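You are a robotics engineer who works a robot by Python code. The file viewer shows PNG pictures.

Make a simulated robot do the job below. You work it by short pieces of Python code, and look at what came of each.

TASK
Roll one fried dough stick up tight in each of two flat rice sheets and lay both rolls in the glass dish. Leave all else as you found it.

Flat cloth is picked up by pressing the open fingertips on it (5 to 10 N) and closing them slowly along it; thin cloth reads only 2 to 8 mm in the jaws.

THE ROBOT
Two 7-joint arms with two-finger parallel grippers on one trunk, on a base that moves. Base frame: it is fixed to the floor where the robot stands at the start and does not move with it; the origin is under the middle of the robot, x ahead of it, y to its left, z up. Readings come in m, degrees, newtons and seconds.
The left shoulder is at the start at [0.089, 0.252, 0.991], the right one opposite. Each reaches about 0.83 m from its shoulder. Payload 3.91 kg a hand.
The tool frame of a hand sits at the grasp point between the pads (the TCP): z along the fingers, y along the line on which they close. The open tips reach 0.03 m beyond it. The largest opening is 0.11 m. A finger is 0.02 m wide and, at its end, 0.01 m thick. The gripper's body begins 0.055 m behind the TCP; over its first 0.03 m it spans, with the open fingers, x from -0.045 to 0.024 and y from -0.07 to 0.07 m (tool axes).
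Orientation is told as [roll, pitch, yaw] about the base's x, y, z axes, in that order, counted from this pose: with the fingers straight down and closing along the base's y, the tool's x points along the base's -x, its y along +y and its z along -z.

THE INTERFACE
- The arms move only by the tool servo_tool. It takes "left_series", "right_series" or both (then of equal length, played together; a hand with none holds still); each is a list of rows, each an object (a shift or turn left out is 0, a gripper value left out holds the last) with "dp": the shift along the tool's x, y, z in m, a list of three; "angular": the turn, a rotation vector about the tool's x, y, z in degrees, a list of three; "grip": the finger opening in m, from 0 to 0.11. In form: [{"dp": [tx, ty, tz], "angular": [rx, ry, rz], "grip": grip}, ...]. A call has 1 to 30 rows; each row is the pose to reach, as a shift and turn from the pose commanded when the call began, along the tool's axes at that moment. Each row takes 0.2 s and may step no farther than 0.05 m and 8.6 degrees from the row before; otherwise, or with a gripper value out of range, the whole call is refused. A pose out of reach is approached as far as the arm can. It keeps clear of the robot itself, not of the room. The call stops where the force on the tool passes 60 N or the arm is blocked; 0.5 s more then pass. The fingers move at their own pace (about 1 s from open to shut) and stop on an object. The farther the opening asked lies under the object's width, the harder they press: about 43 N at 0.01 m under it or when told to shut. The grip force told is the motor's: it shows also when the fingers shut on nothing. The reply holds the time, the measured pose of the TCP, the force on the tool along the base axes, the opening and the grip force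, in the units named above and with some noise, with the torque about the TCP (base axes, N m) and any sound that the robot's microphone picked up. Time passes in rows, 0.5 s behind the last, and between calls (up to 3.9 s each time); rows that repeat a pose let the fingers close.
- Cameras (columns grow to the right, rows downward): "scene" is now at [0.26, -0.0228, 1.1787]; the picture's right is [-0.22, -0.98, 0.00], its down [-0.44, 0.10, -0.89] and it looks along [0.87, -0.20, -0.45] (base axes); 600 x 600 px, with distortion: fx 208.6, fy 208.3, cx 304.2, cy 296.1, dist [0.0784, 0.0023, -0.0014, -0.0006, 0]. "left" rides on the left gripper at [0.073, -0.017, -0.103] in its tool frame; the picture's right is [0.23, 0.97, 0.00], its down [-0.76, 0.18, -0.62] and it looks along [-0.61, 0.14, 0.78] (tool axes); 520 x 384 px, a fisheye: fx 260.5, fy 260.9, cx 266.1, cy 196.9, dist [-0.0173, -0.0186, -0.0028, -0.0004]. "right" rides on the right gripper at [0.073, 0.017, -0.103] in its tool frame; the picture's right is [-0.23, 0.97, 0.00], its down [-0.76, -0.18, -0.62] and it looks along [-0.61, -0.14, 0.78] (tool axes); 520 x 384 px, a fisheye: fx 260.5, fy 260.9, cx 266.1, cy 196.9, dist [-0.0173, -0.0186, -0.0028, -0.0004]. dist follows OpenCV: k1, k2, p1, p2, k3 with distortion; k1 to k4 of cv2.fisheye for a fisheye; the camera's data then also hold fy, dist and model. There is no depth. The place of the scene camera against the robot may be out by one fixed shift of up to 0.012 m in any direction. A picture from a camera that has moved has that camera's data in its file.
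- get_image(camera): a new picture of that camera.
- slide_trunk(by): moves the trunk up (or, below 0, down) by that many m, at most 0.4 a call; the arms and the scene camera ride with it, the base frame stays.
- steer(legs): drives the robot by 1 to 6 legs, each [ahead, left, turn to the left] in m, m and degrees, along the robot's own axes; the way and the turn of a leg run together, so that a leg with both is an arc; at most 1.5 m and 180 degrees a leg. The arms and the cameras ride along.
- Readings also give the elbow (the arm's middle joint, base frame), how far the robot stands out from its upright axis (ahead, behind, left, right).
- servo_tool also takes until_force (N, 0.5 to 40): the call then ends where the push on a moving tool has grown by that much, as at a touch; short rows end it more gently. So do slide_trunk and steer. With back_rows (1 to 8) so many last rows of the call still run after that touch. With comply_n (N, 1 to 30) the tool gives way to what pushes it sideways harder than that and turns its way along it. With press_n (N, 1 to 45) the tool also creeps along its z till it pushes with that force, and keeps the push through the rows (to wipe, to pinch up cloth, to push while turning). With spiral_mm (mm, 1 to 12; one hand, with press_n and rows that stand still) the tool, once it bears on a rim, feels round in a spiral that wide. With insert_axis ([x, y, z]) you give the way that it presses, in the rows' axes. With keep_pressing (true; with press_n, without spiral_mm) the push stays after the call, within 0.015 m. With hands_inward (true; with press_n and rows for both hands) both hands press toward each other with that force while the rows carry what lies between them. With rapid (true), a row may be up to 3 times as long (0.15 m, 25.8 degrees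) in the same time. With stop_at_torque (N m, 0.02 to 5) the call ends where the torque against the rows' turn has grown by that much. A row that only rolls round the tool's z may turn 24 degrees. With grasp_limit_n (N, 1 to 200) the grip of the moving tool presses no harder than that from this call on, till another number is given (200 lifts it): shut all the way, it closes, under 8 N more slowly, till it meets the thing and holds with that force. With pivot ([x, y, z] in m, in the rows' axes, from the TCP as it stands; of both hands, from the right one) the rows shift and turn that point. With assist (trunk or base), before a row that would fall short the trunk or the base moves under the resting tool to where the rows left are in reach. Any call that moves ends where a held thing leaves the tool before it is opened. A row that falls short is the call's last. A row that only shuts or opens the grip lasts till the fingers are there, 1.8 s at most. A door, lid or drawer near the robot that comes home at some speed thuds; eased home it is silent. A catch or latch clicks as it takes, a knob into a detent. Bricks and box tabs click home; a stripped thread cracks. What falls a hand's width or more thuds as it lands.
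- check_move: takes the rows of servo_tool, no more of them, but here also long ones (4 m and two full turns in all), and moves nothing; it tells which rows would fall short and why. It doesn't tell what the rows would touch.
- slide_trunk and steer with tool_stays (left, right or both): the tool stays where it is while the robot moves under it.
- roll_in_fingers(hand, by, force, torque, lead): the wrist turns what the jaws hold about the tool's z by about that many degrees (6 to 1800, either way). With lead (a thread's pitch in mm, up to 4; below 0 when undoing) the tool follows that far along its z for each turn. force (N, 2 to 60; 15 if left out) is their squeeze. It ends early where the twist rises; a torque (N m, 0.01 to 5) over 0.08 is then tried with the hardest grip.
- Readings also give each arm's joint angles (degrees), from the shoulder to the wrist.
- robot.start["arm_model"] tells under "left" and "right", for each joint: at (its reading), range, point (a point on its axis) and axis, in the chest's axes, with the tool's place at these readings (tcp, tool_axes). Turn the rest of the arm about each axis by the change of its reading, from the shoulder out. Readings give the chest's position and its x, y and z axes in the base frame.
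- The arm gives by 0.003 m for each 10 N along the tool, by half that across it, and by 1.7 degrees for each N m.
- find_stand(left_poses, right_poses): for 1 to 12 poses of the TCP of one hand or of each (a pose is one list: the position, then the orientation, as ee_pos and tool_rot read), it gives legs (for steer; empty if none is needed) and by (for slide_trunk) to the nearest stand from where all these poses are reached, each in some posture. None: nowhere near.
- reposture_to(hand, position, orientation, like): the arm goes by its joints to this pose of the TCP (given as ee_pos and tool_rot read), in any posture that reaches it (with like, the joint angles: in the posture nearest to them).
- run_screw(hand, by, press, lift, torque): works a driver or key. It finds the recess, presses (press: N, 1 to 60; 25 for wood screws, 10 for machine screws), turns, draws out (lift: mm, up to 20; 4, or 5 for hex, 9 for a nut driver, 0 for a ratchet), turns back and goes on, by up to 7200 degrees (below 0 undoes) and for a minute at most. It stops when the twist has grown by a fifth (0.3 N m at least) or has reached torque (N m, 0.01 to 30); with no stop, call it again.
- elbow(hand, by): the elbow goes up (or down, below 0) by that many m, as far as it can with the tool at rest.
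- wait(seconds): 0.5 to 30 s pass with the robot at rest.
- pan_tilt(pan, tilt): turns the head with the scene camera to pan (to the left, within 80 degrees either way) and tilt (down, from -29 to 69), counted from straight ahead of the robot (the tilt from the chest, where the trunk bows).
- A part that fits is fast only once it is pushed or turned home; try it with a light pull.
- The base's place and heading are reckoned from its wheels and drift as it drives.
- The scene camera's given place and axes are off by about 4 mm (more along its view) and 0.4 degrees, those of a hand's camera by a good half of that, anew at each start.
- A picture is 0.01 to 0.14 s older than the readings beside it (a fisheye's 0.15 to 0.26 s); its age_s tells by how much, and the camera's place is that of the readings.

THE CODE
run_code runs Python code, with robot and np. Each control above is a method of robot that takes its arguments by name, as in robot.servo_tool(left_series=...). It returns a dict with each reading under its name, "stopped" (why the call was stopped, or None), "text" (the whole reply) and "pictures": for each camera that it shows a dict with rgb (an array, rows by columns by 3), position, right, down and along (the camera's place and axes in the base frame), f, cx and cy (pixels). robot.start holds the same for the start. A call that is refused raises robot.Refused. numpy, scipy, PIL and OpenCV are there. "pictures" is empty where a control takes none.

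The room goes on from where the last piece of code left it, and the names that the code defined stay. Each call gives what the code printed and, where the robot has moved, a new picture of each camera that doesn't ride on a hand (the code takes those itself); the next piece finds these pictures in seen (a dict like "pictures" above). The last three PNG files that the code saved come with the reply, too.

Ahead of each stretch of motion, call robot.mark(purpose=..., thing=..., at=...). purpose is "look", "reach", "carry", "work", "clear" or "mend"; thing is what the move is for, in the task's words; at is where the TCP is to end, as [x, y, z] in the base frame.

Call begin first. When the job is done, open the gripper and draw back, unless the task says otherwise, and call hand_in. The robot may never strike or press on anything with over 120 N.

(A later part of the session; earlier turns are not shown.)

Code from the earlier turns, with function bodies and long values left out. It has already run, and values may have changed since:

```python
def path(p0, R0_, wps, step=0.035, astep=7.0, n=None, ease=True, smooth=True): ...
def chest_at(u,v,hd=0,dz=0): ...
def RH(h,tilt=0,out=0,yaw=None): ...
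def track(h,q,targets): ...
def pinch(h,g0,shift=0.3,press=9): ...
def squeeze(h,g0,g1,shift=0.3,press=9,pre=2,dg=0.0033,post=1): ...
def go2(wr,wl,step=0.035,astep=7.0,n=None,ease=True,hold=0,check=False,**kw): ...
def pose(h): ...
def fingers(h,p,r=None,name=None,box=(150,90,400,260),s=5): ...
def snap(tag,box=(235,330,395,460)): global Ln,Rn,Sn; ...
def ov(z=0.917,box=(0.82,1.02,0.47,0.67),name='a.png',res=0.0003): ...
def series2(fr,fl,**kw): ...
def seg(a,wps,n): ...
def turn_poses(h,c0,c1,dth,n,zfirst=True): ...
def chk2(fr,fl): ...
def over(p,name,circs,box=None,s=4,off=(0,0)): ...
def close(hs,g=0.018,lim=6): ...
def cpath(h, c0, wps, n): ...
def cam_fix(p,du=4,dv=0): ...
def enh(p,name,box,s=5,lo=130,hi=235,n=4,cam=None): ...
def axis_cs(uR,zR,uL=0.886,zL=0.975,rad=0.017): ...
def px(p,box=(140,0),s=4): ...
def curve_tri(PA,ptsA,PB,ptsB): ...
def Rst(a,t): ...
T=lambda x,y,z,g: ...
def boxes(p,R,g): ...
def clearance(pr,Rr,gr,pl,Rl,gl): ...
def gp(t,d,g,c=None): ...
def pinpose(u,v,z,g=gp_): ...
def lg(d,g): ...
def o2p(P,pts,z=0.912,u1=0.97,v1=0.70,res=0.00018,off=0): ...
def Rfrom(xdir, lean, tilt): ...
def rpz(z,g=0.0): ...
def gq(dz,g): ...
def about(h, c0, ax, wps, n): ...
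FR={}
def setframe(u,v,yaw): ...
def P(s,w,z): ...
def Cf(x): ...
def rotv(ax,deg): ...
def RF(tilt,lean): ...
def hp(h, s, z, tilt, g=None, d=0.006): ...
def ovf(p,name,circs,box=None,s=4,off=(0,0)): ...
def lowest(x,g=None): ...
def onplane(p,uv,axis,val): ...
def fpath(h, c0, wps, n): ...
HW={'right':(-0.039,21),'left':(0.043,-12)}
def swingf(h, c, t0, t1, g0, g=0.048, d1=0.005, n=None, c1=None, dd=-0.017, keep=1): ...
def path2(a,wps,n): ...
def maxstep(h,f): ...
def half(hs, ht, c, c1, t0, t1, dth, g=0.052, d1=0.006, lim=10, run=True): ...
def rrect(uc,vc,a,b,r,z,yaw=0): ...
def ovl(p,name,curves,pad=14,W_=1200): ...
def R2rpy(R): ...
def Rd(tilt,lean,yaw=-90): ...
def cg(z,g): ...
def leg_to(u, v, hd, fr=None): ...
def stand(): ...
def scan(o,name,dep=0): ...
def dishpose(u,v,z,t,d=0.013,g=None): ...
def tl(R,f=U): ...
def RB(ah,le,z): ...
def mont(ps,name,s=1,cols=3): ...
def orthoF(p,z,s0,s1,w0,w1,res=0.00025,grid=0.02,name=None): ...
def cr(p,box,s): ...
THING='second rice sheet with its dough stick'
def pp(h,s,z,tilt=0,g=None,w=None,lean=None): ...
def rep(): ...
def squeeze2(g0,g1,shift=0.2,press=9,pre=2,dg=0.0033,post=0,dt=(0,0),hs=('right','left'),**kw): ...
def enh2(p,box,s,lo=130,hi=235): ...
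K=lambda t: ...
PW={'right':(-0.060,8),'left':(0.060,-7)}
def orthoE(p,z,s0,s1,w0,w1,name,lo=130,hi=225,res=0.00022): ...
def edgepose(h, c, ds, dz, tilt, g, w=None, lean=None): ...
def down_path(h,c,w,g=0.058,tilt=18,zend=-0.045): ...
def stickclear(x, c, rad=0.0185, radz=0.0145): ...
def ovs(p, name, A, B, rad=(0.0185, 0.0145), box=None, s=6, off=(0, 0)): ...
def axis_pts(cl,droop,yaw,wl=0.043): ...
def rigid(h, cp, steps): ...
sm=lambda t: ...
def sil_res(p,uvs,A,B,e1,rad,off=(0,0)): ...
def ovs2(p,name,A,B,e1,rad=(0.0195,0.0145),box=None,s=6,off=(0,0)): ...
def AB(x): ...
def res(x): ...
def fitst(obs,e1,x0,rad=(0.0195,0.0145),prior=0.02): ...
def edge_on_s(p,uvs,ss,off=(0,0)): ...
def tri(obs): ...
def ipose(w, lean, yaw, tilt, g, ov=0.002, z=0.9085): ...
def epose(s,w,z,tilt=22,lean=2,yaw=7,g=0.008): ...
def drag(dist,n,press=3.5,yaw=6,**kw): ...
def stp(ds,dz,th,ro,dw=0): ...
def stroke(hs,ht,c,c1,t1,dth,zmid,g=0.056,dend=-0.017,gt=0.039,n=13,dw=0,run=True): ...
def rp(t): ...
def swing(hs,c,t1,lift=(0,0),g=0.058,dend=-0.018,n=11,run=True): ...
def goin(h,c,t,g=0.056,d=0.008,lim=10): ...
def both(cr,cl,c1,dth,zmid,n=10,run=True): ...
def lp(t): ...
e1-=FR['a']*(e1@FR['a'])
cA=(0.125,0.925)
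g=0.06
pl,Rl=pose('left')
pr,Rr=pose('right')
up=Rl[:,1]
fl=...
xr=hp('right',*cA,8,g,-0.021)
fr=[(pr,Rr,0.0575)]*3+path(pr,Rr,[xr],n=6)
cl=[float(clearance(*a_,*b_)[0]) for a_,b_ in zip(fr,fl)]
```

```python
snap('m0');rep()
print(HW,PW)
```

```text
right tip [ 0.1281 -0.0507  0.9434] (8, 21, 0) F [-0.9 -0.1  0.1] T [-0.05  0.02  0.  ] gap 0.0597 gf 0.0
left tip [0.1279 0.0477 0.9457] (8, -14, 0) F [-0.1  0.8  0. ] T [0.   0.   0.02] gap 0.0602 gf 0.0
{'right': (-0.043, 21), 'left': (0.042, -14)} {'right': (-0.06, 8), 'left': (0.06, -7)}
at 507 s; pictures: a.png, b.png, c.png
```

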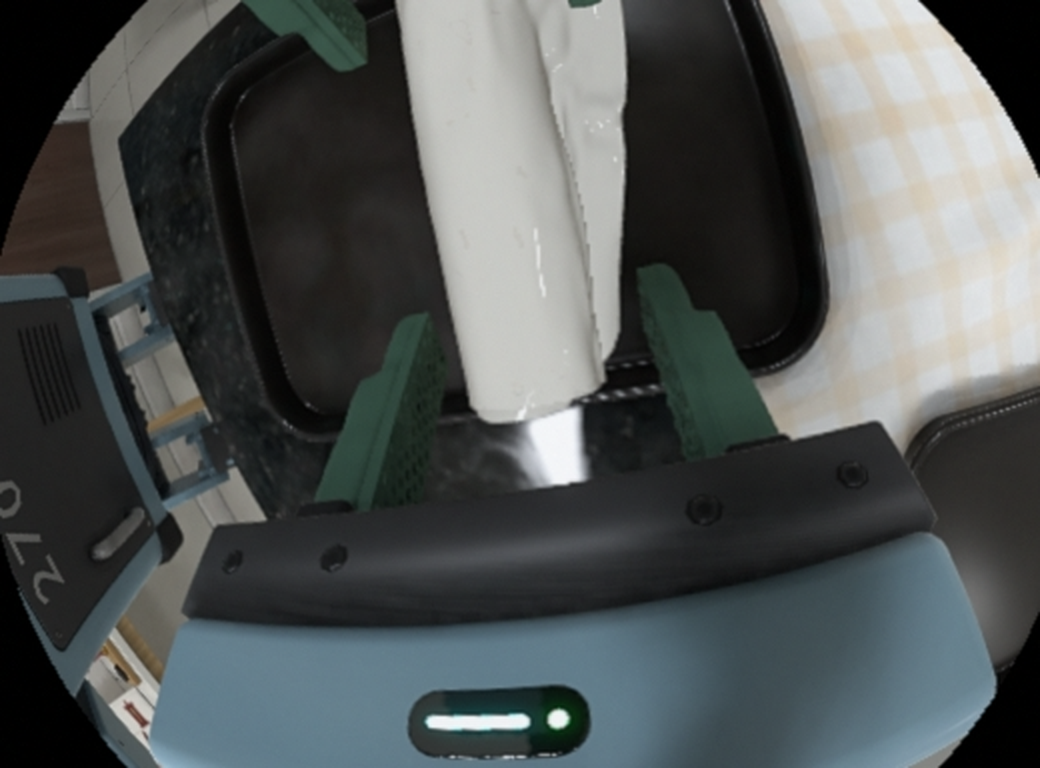

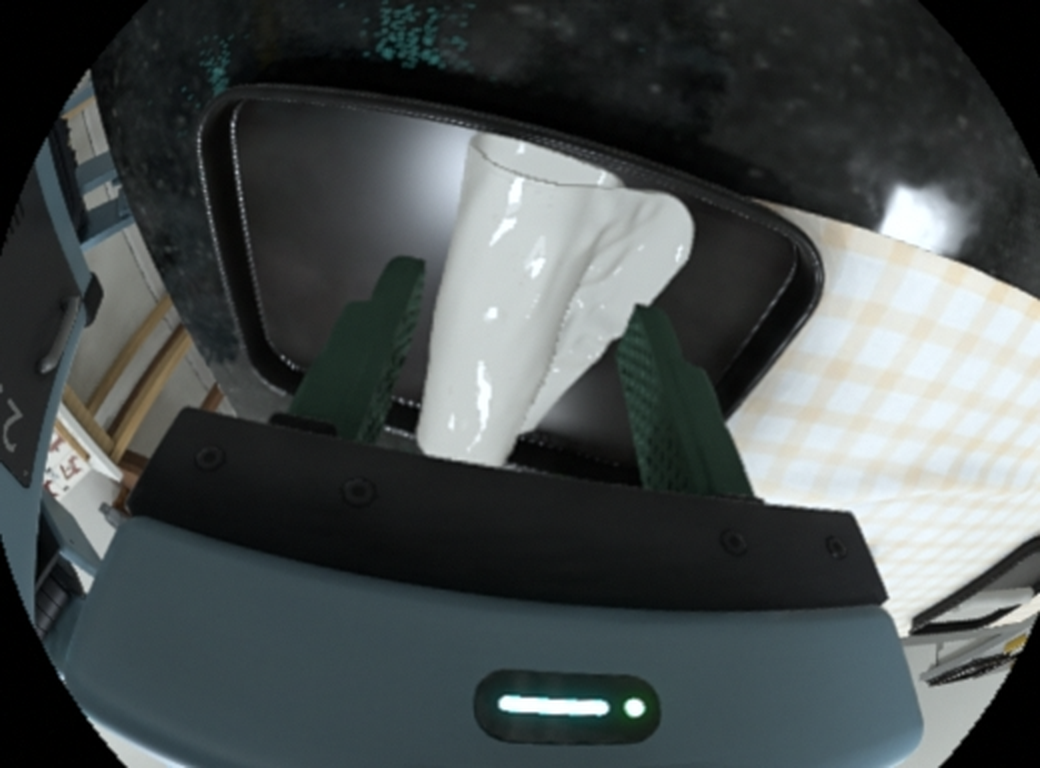

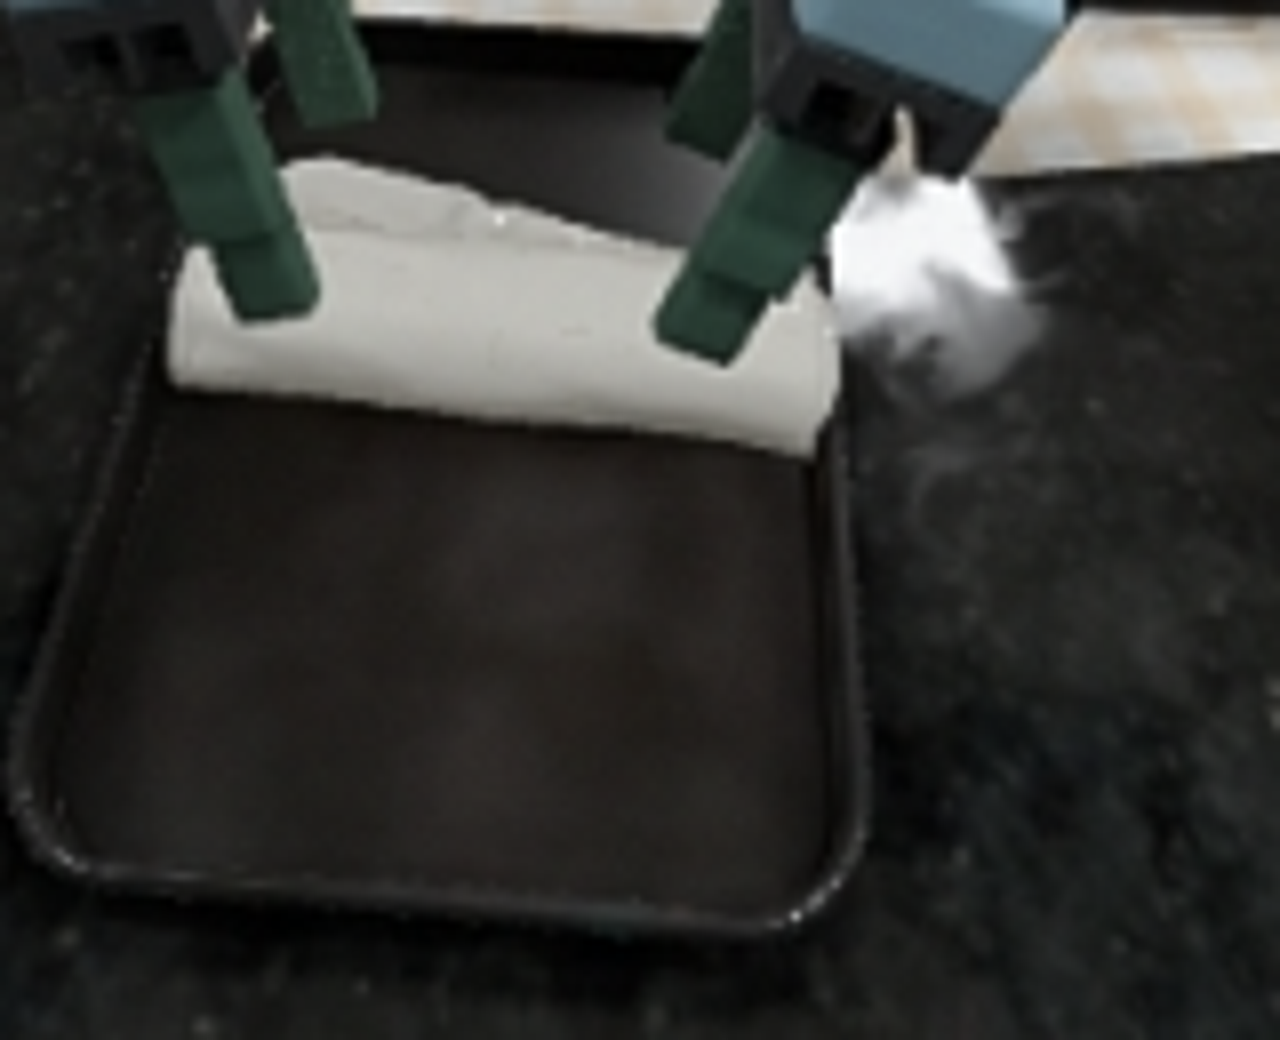

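```python
A,B=P(0.1185,0.076,0.921),P(0.1165,-0.076,0.921)
ovs2(Rn,'a.png',A,B,FR['f'],rad=(0.021,0.016),box=(140,0,400,240),s=4)
ovs2(Ln,'b.png',A,B,FR['f'],rad=(0.021,0.016),box=(140,30,400,270),s=4)
cr,cl=(0.1175,0.921),(0.119,0.921)
for d in (0.0075,0.009):
    for h,c in (('right',cr),('left',cl)):
        x=hp(h,*c,8,0.058,d);print(h,d,lowest(x),lowest(x,0.04),Cf(x[0]+0.03*x[1][:,2]))
```

```text
right 0.0075 (0.9046, 0.9664) (0.9058, 0.9664) [ 0.1165 -0.0401  0.9136]
left 0.0075 (0.9057, 0.9798) (0.907, 0.9798) [0.118  0.0401 0.9136]
right 0.009 (0.9031, 0.965) (0.9044, 0.965) [ 0.1162 -0.0395  0.9121]
left 0.009 (0.9043, 0.9783) (0.9055, 0.9783) [0.1177 0.0398 0.9121]
at 507 s; pictures: a.png, b.png
```

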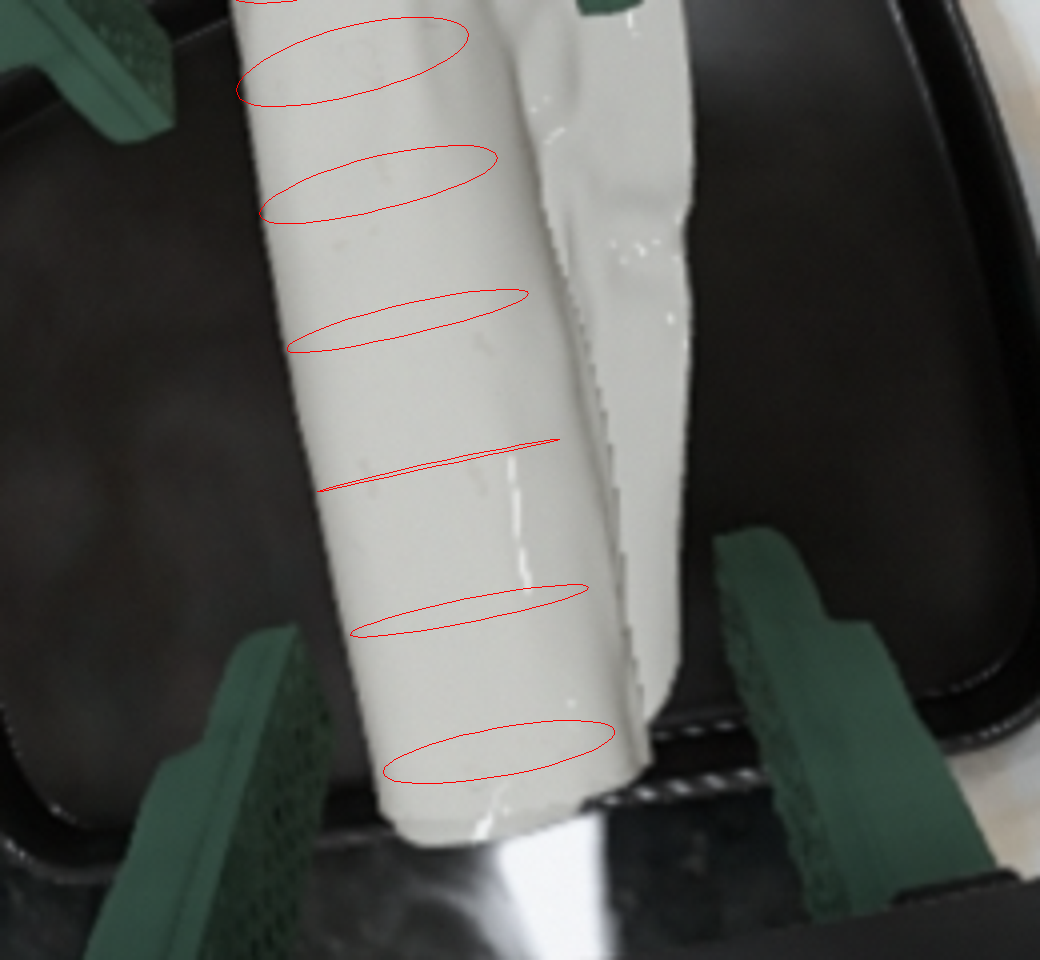

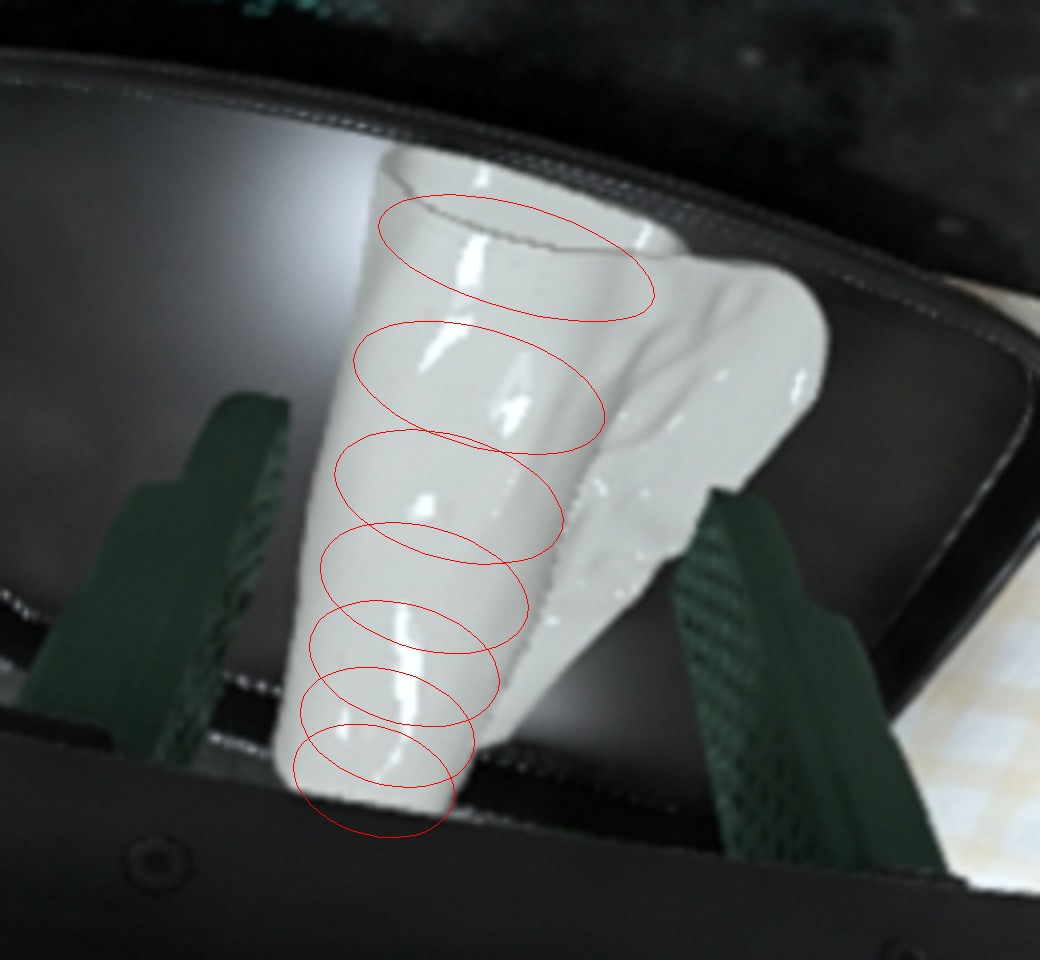

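```python
cr,cl=(0.119,0.921),(0.120,0.921)
F={}
for h,c in (('right',cr),('left',cl)):
    xb=hp(h,*c,3,0.062,0.009)
    F[h]=path(*pose(h),[hp(h,c[0]+0.0005,c[1],4,0.062,-0.012),xb],n=5,ease=False)+[(xb[0],xb[1],0.012)]
    print(h,min(lowest(x_,0.062) for x_ in F[h]),[stickclear(x_,c,0.023,0.017) for x_ in F[h][:-1]])
print(min(clearance(*a_[:2],0.062,*b_[:2],0.062)[0] for a_,b_ in zip(F['right'],F['left'])))
if chk2(F['right'],F['left']):
    robot.mark(purpose='reach',thing=THING+' (grip for the last winding stroke)',at=F['left'][-1][0].tolist())
    series2(F['right'],F['left'],grasp_limit_n=10);rep();snap('m1')
```

```text
right (0.9063, 0.9715) [0.0108, 0.0098, 0.0081, 0.0078, 0.008]
left (0.9075, 0.9849) [0.0126, 0.0104, 0.0085, 0.0075, 0.008]
0.0229
every row is in reach
t 510.4 stop=None
 right uvz [1.0903 0.7619 0.939 ] rot [-3.5, 20.9, 177.7] F(uvz) [ 0.1 -0.3  0.8] T [ 0.02 -0.    0.01] gap 0.0403 gf 7.9 q [135.8, 24.3, -113.8, 99.8, -65.7, 52.7, -19.3]
 left uvz [1.1829 0.7374 0.9406] rot [-3.1, -14.0, 179.6] F(uvz) [ 0.   0.2 -0.2] T [-0.03 -0.    0.  ] gap 0.0402 gf 7.9 q [135.3, 25.8, -112.6, 96.4, 114.8, -63.5, -33.3]
  | left joints allow a turn about the tool's z of: [140.0, -230.0]
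  | right joints allow a turn about the tool's z of: [220.0, -150.0]
  | stops so far: 1
right tip [ 0.1197 -0.04    0.911 ] (3, 21, 0) F [0.3 0.2 0.8] T [-0.    0.02  0.01] gap 0.0403 gf 7.9
left tip [0.1224 0.0378 0.9115] (3, -14, 0) F [-0.2 -0.  -0.2] T [ 0.01 -0.03  0.  ] gap 0.0402 gf 7.9
at 510 s; pictures: scene, a.png, b.png, c.png
```

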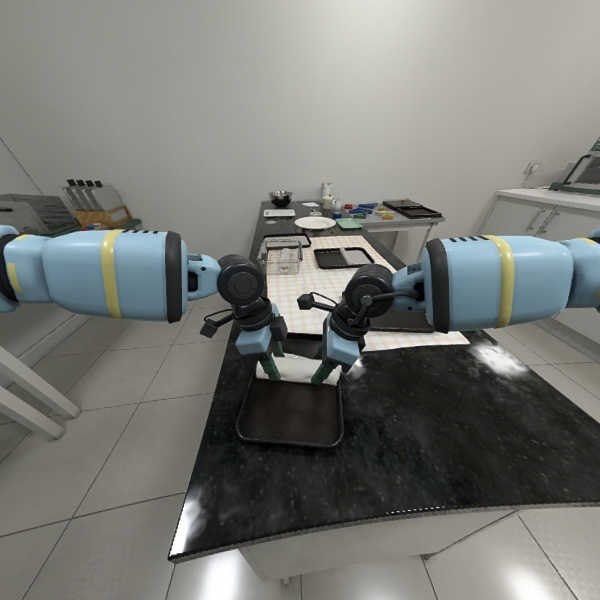

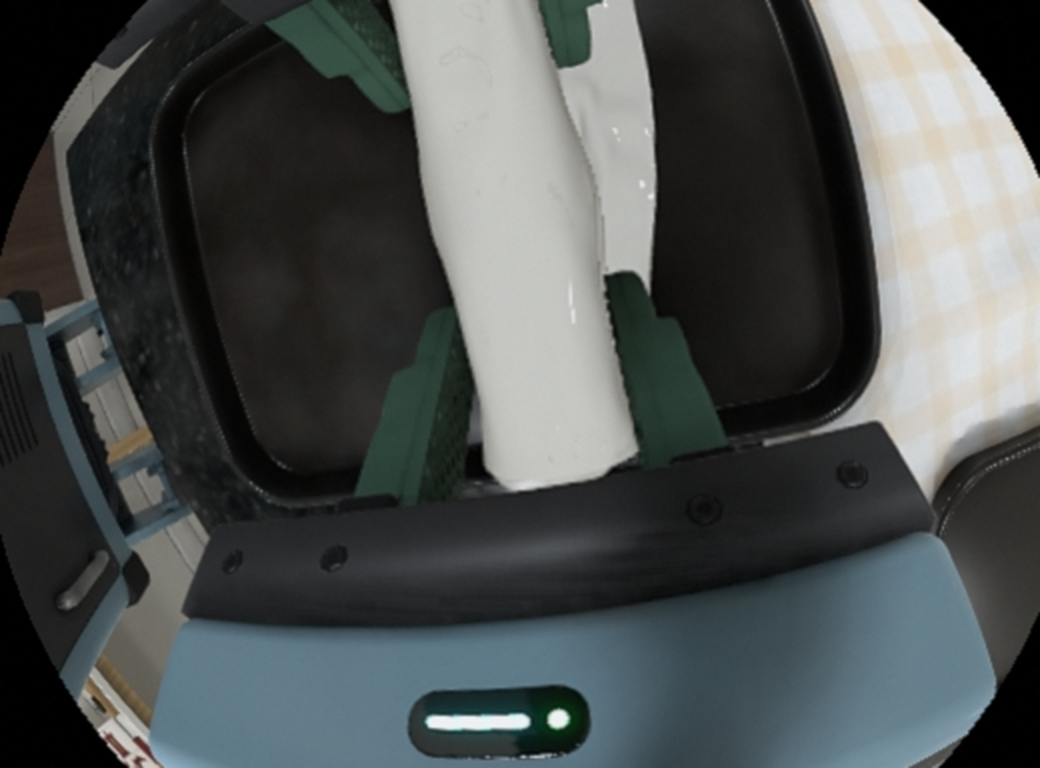

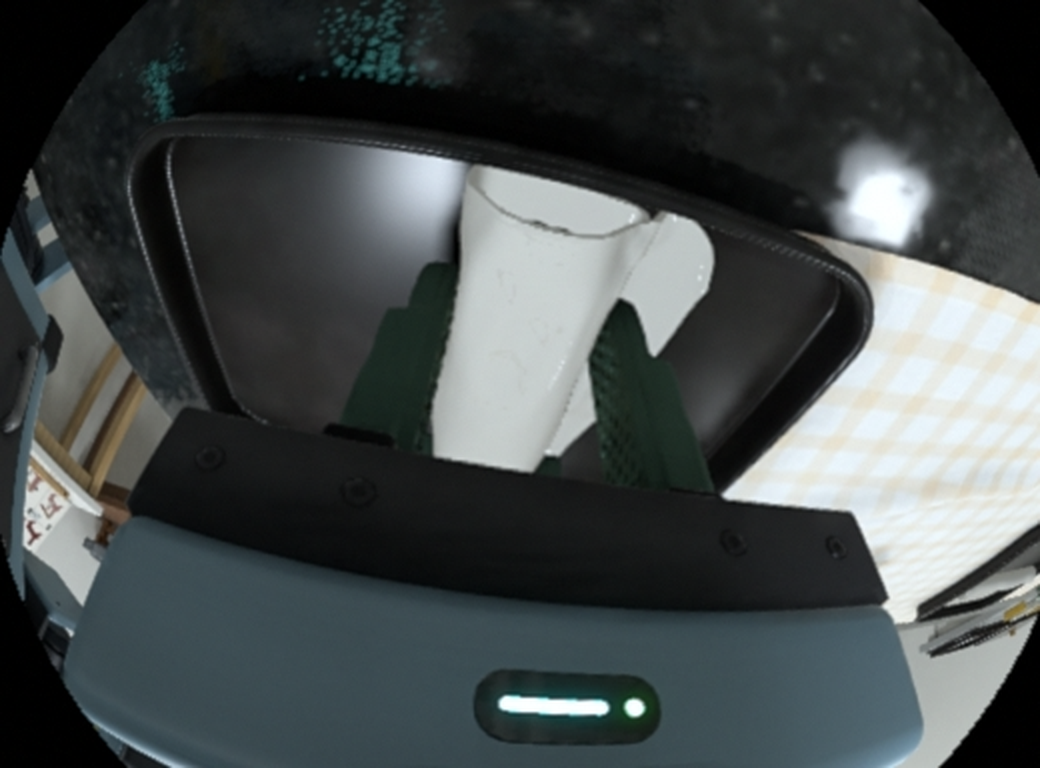

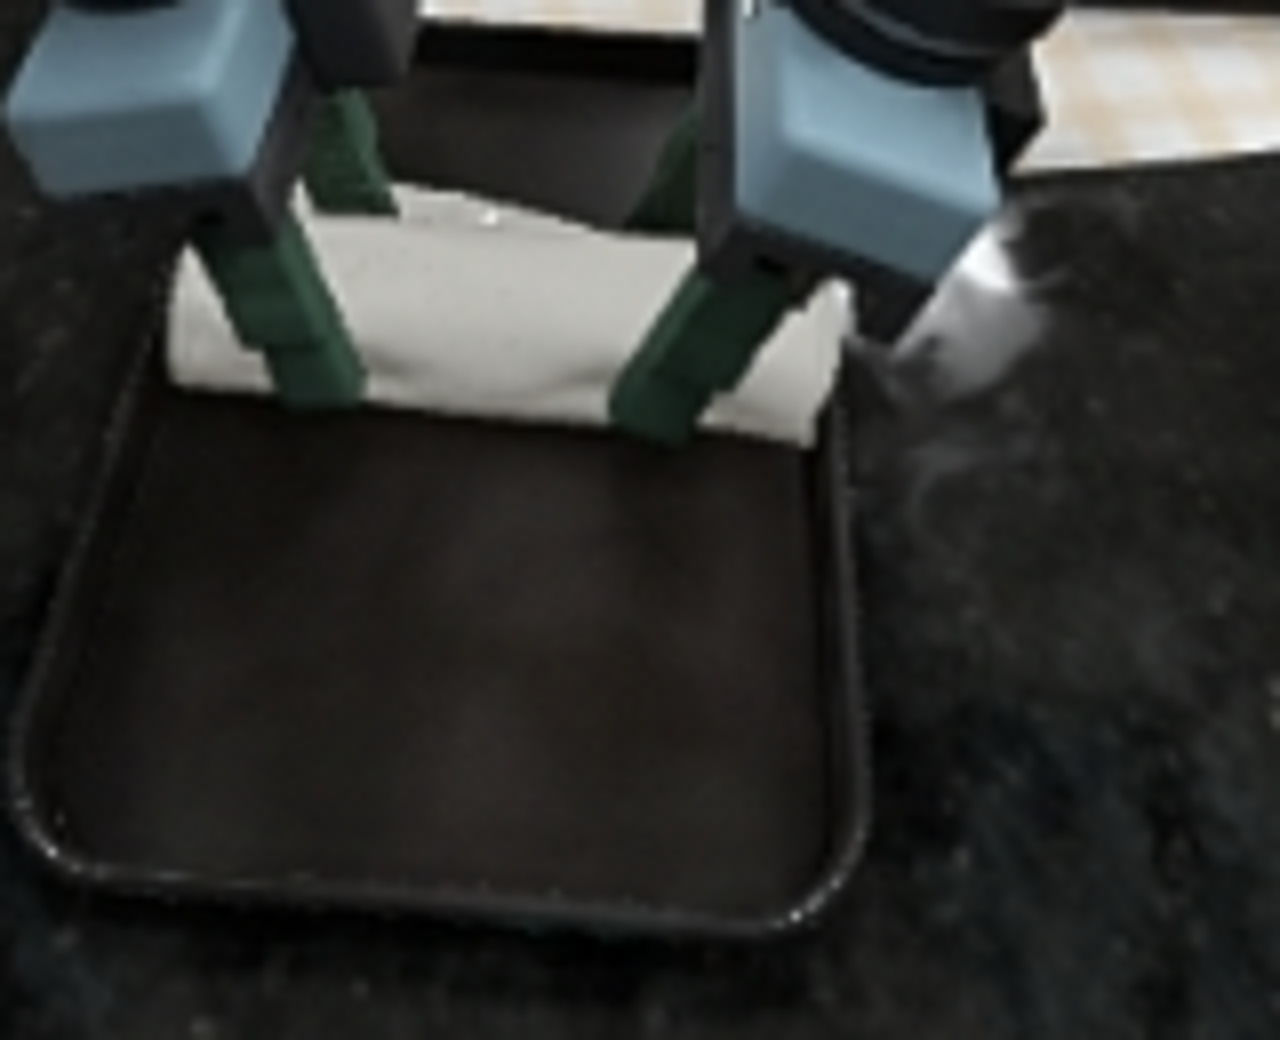

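```python
cr,cl=(0.120,0.920),(0.1228,0.9205)
ok=both(cr,cl,(0.096,0.952),-55,0.942,n=10)
if ok: snap('m2')
```

```text
clear 0.0212 low 0.9118 0.9309 [0.007 6.786]
every row is in reach
t 512.9 stop=None
 right uvz [1.0998 0.8024 0.9651] rot [53.7, 12.8, -164.6] F(uvz) [-1.4  1.8 -2.6] T [0.11 0.11 0.1 ] gap 0.0404 gf 8.9 q [143.7, 17.3, -123.3, 135.1, -148.7, 70.7, 44.9]
 left uvz [1.1959 0.7819 0.9661] rot [53.1, -8.6, 168.0] F(uvz) [ 1.9 -2.9  2.2] T [-0.04  0.06  0.14] gap 0.0409 gf 8.5 q [140.5, 31.4, -122.4, 139.0, 28.2, -66.6, 28.3]
  | left joints allow a turn about the tool's z of: [230.0, -250.0]
  | right joints allow a turn about the tool's z of: [180.0, -250.0]
  | stops so far: 1
right tip [ 0.1018 -0.0402  0.9478] (-52, 21, 0) F [-1.5 -1.8 -2.6] T [-0.13  0.08  0.1 ] gap 0.0404 gf 8.9
left tip [0.1006 0.0402 0.9483] (-52, -14, 0) F [2.4 2.5 2.2] T [-0.05 -0.05  0.14] gap 0.0409 gf 8.5
at 513 s; pictures: scene, a.png, b.png, c.png
```

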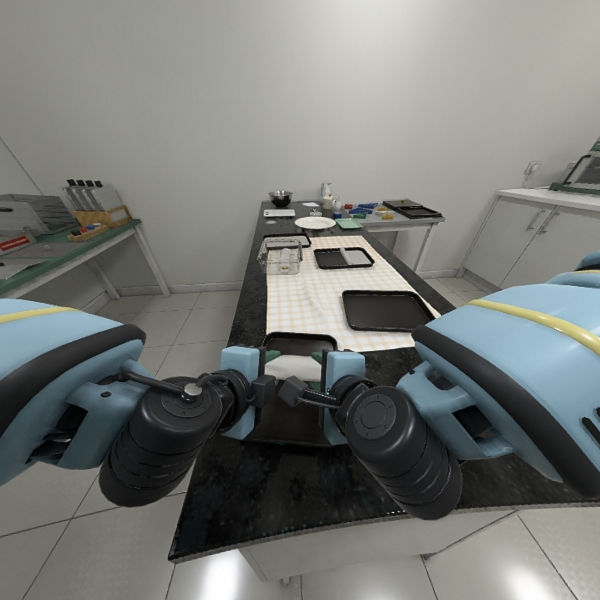

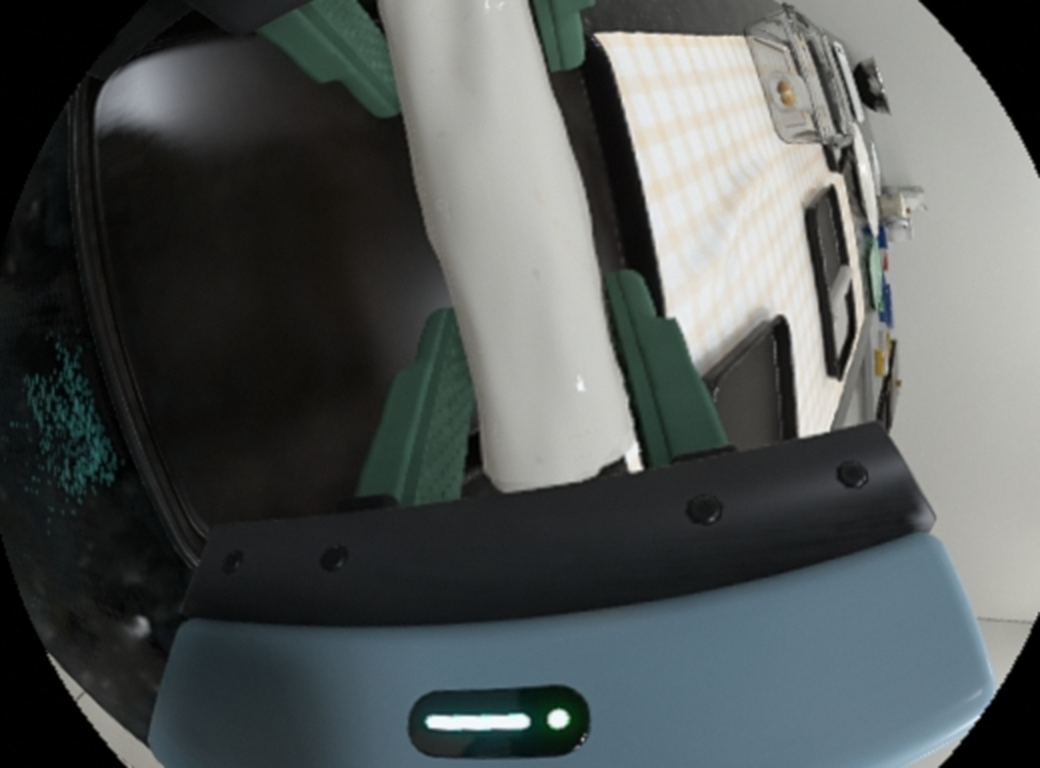

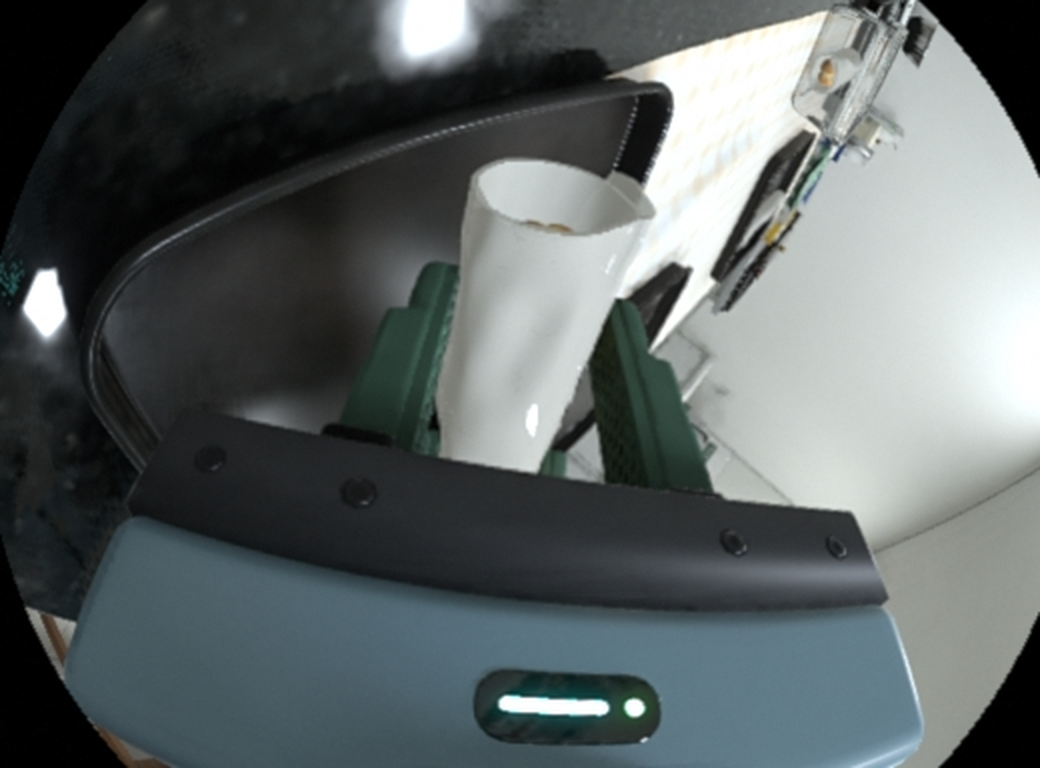

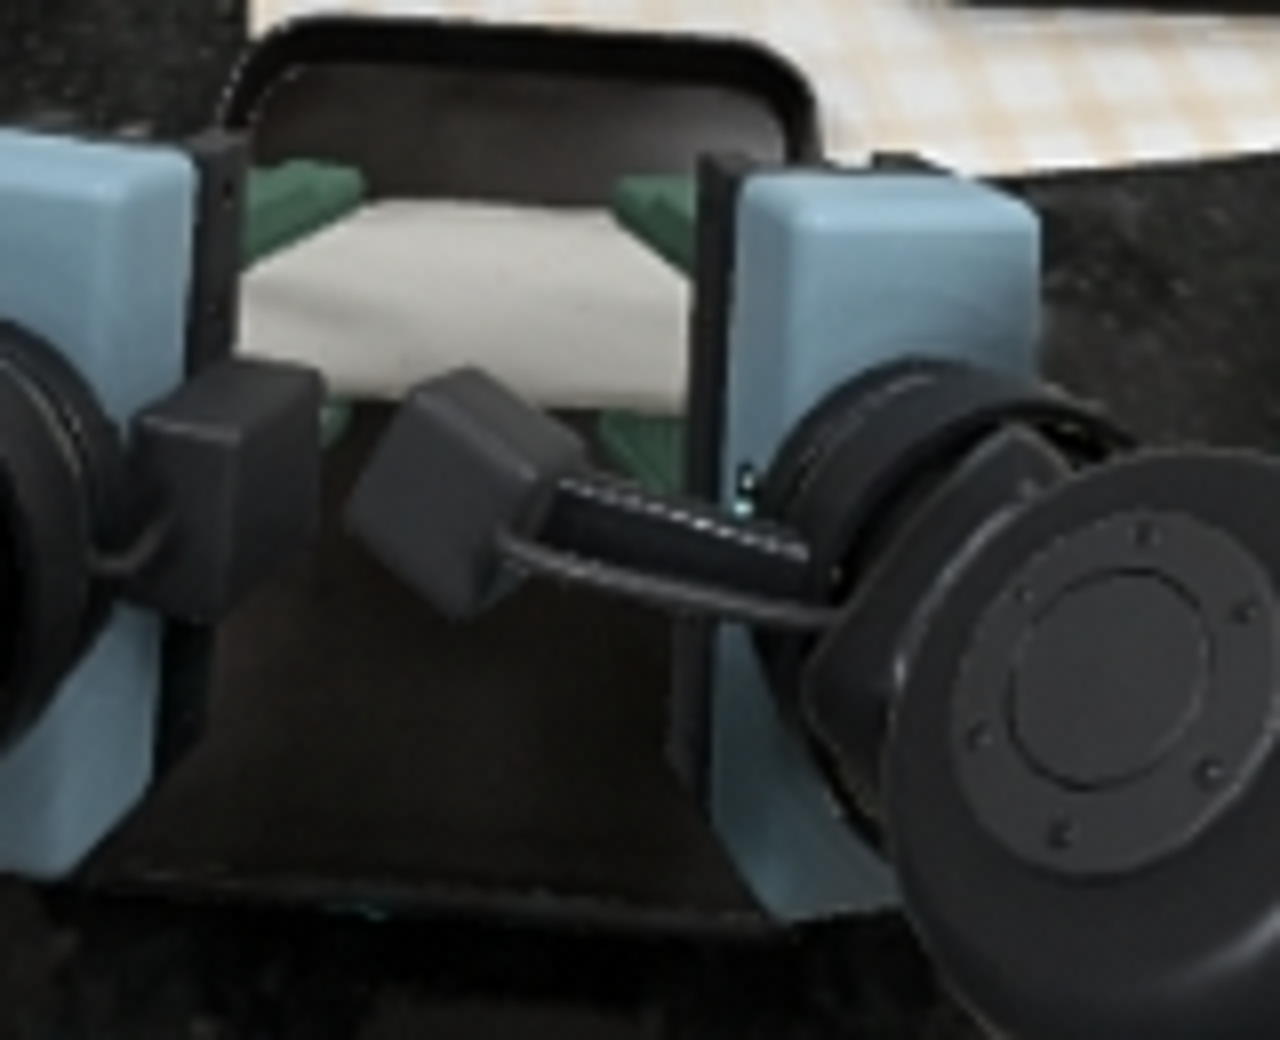

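```python
def hq(s,w,z,tilt,lean,g,d):
    R=RF(tilt,lean);return (P(s,w,z)+R[:,2]*(d/np.cos(np.radians(lean))-0.03),R,g)
c=(0.095,0.952)
p_,R_=pose('left')
f=[(p_,R_,0.058)]
f+=[(p_-R_[:,2]*0.012,R_,0.058),(p_-R_[:,2]*0.026+FR['a']*0.0,rotv(FR['a'],2)@R_,0.06)]
T=np.linspace(-44,40,12)
for k,t in enumerate(T):
    a=np.clip((t+15)/55,0,1);a=a*a*(3-2*a)
    f.append(hq(c[0],0.042*(1-a)+0.003*a,c[1]-0.004*a,t,-14+8*a,0.062,-0.026 if k else -0.024))
pr,Rr=pose('right')
for x in f: print(Cf(x[0]+0.03*x[1][:,2]),tl(x[1],FR['f']),clearance(pr,Rr,0.04,*x),lowest(x),stickclear(x,c,0.022,0.022))
print(maxstep('left',f));chk2(None,f)
xg=hq(c[0],0.003,0.947,40,-6,0.056,0.013);print(clearance(pr,Rr,0.04,*xg),lowest(xg))
chk2(None,f+[xg]);FS=f
```

```text
[0.1002 0.0398 0.948 ] (-52, -14, 0) (np.float64(0.0221), 2, 1) (0.9156, 0.9395) 0.007
[0.091  0.0427 0.9551] (-52, -14, 0) (np.float64(0.0221), 2, 1) (0.9227, 0.9466) 0.0071
[0.0796 0.046  0.9626] (-50, -14, 0) (np.float64(0.022), 2, 0) (0.9303, 0.9577) 0.0106
[0.0783 0.048  0.9693] (-44, -14, 0) (np.float64(0.0226), 2, 0) (0.939, 0.9758) 0.0158
[0.0796 0.0485 0.9729] (-36, -14, 0) (np.float64(0.0216), 2, 0) (0.9467, 0.9932) 0.0169
[0.0825 0.0485 0.9748] (-29, -14, 0) (np.float64(0.0201), 2, 0) (0.953, 1.0084) 0.0169
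[0.0856 0.0485 0.9763] (-21, -14, 0) (np.float64(0.019), 2, 0) (0.9592, 1.0226) 0.0169
[0.089  0.0484 0.9773] (-13, -14, 0) (np.float64(0.019), 2, 0) (0.9654, 1.0356) 0.0169
[0.0924 0.0453 0.9776] (-6, -13, 0) (np.float64(0.0159), 2, 0) (0.9711, 1.0472) 0.0168
[0.0958 0.0389 0.9771] (2, -12, 0) (np.float64(0.0201), 2, 0) (0.9737, 1.0528) 0.0166
[0.0993 0.0306 0.976 ] (9, -11, 0) (np.float64(0.035), 2, 0) (0.9674, 1.0425) 0.0161
[0.1026 0.0218 0.9744] (17, -9, 0) (np.float64(0.043), 0, 0) (0.9608, 1.0304) 0.0154
[0.1059 0.0138 0.9724] (25, -8, 0) (np.float64(0.0377), 0, 0) (0.954, 1.0168) 0.0148
[0.1089 0.008  0.9702] (32, -6, 0) (np.float64(0.0364), 4, 5) (0.9473, 1.0018) 0.0142
[0.1117 0.0057 0.9679] (40, -6, 0) (np.float64(0.0325), 4, 6) (0.9408, 0.9858) 0.0139
[0.014 7.813]
every row is in reach
(np.float64(0.0209), 0, 0) (0.9118, 0.9549)
every row is in reach
at 513 s; pictures: scene
```

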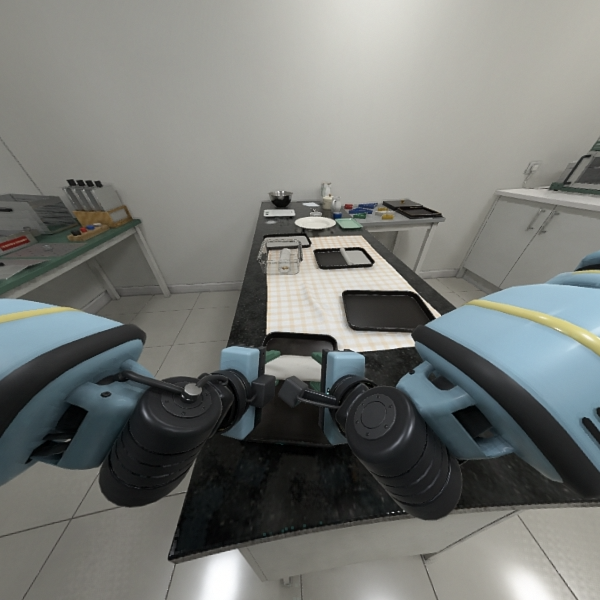

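```python
robot.mark(purpose='reach',thing=THING+' (middle of the roll, for the last turn and the carry)',at=FS[-1][0].tolist())
series2(None,FS);rep();snap('m3')
```

```text
t 516.6 stop=None
 right uvz [1.1002 0.802  0.9656] rot [53.7, 12.7, -164.5] F(uvz) [-1.4  0.7 -0.7] T [-0.    0.03 -0.02] gap 0.0404 gf 8.7 q [144.3, 17.4, -122.9, 135.1, -148.1, 70.6, 44.5]
 left uvz [1.1467 0.7381 0.9888] rot [-40.6, -4.2, -177.2] F(uvz) [0.8 0.3 0.3] T [-0.02 -0.01  0.02] gap 0.0617 gf 0.1 q [128.1, 1.6, -110.5, 49.8, 141.7, -108.6, -45.4]
  | left joints allow a turn about the tool's z of: [130.0, -220.0]
  | stops so far: 1
right tip [ 0.1021 -0.0397  0.9483] (-52, 21, 0) F [-0.4 -1.5 -0.7] T [-0.03 -0.01 -0.02] gap 0.0404 gf 8.7
left tip [0.1121 0.0066 0.9661] (40, -6, 0) F [-0.5  0.7  0.3] T [ 0.01 -0.02  0.02] gap 0.0617 gf 0.1
at 517 s; pictures: scene, a.png, b.png, c.png
```

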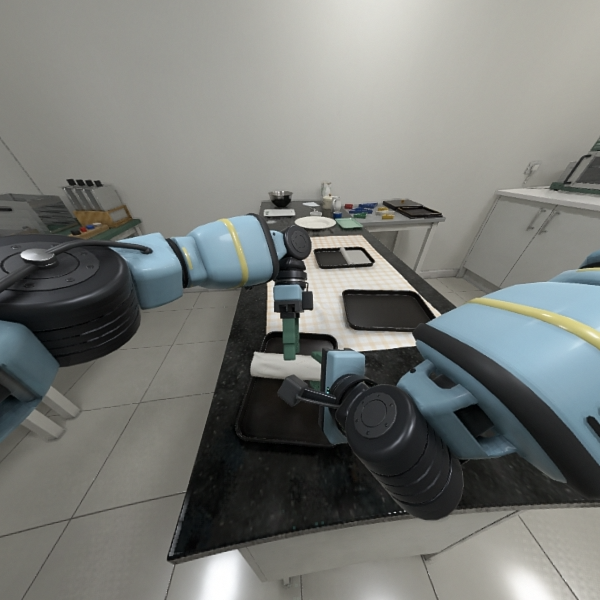

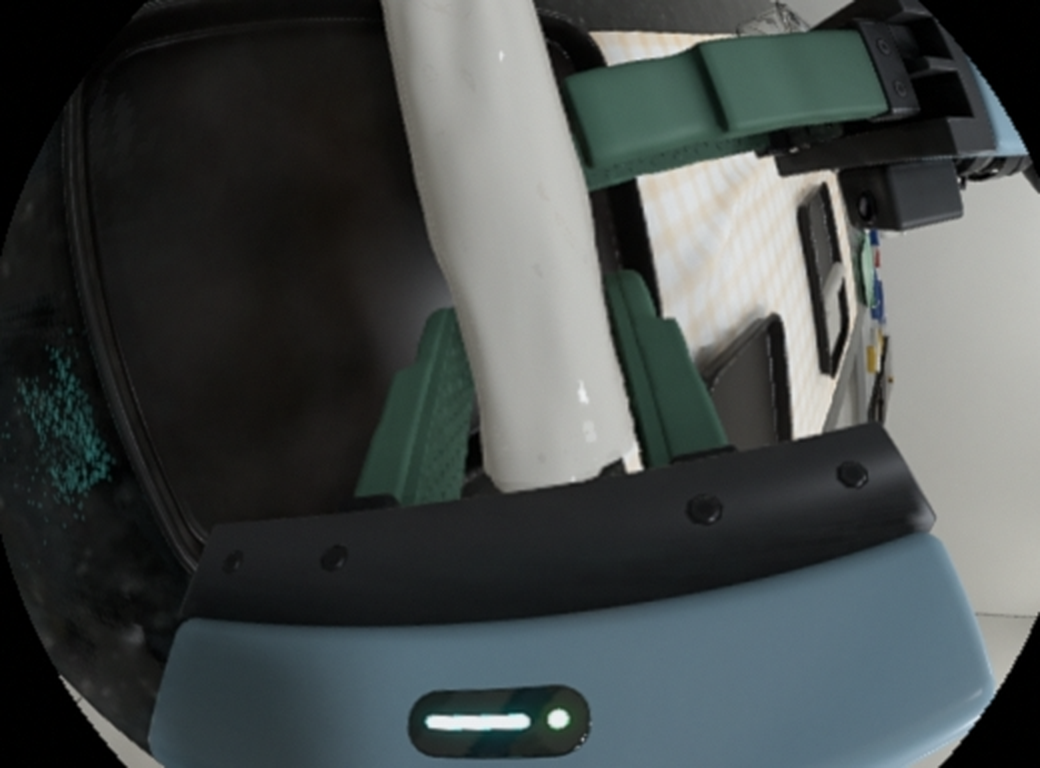

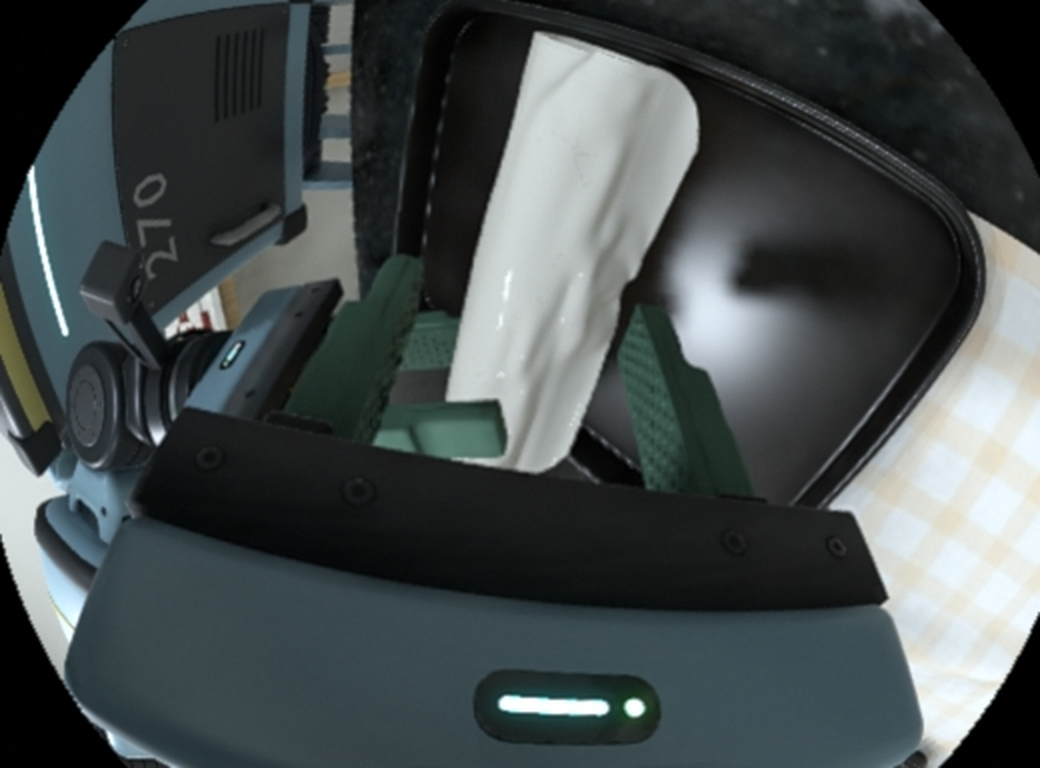

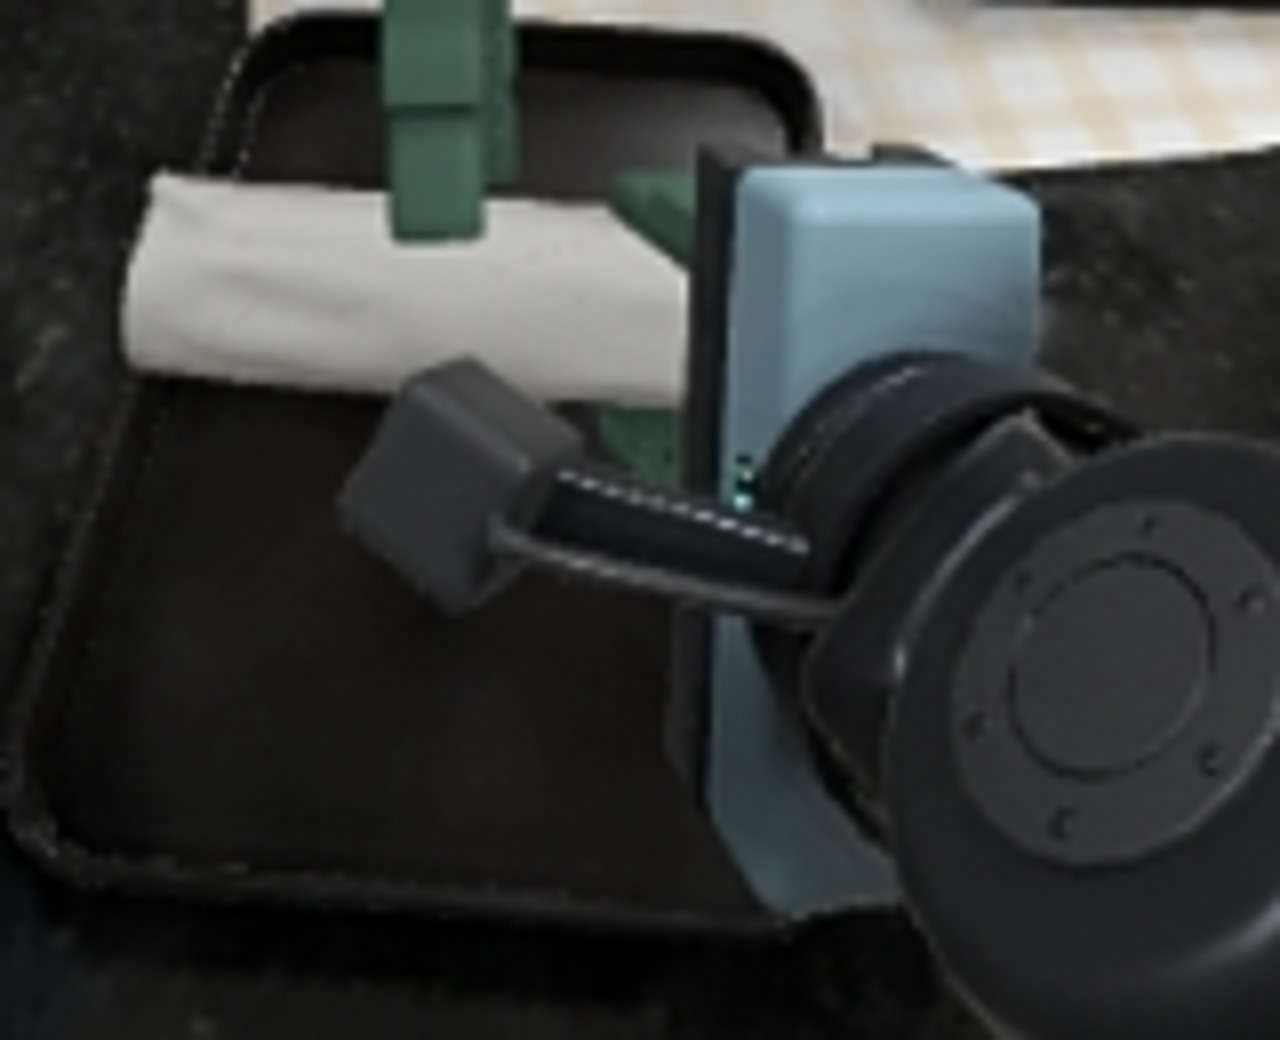

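```python
A,B=P(0.096,0.076,0.951),P(0.0955,-0.076,0.9535)
e1=rotv(FR['a'],-55)@FR['f'];print(e1@FR['f'],e1[2])
ovs2(Rn,'a.png',A,B,e1,rad=(0.021,0.015),box=(140,0,400,260),s=4)
ovs2(Ln,'b.png',A,B,e1,rad=(0.021,0.015),box=(140,0,400,260),s=4)
ovs2(Sn,'c.png',A,B,e1,rad=(0.021,0.015),box=(235,330,345,410),s=10,off=(0,-2.5))
for uv in [(348,65),(340,42),(320,135),(310,160),(295,205),(285,228)]:
    print(uv,onplane(Ln,uv,'s',0.113))
```

```text
0.5735764363510462 0.8191520442889919
(348, 65) [0.113  0.0639 0.9011]
(340, 42) [0.113  0.0795 0.926 ]
(320, 135) [0.113  0.0045 0.9015]
(310, 160) [ 0.113  -0.0206  0.9007]
(295, 205) [ 0.113  -0.0823  0.8899]
(285, 228) [ 0.113  -0.121   0.8885]
at 517 s; pictures: a.png, b.png, c.png
```

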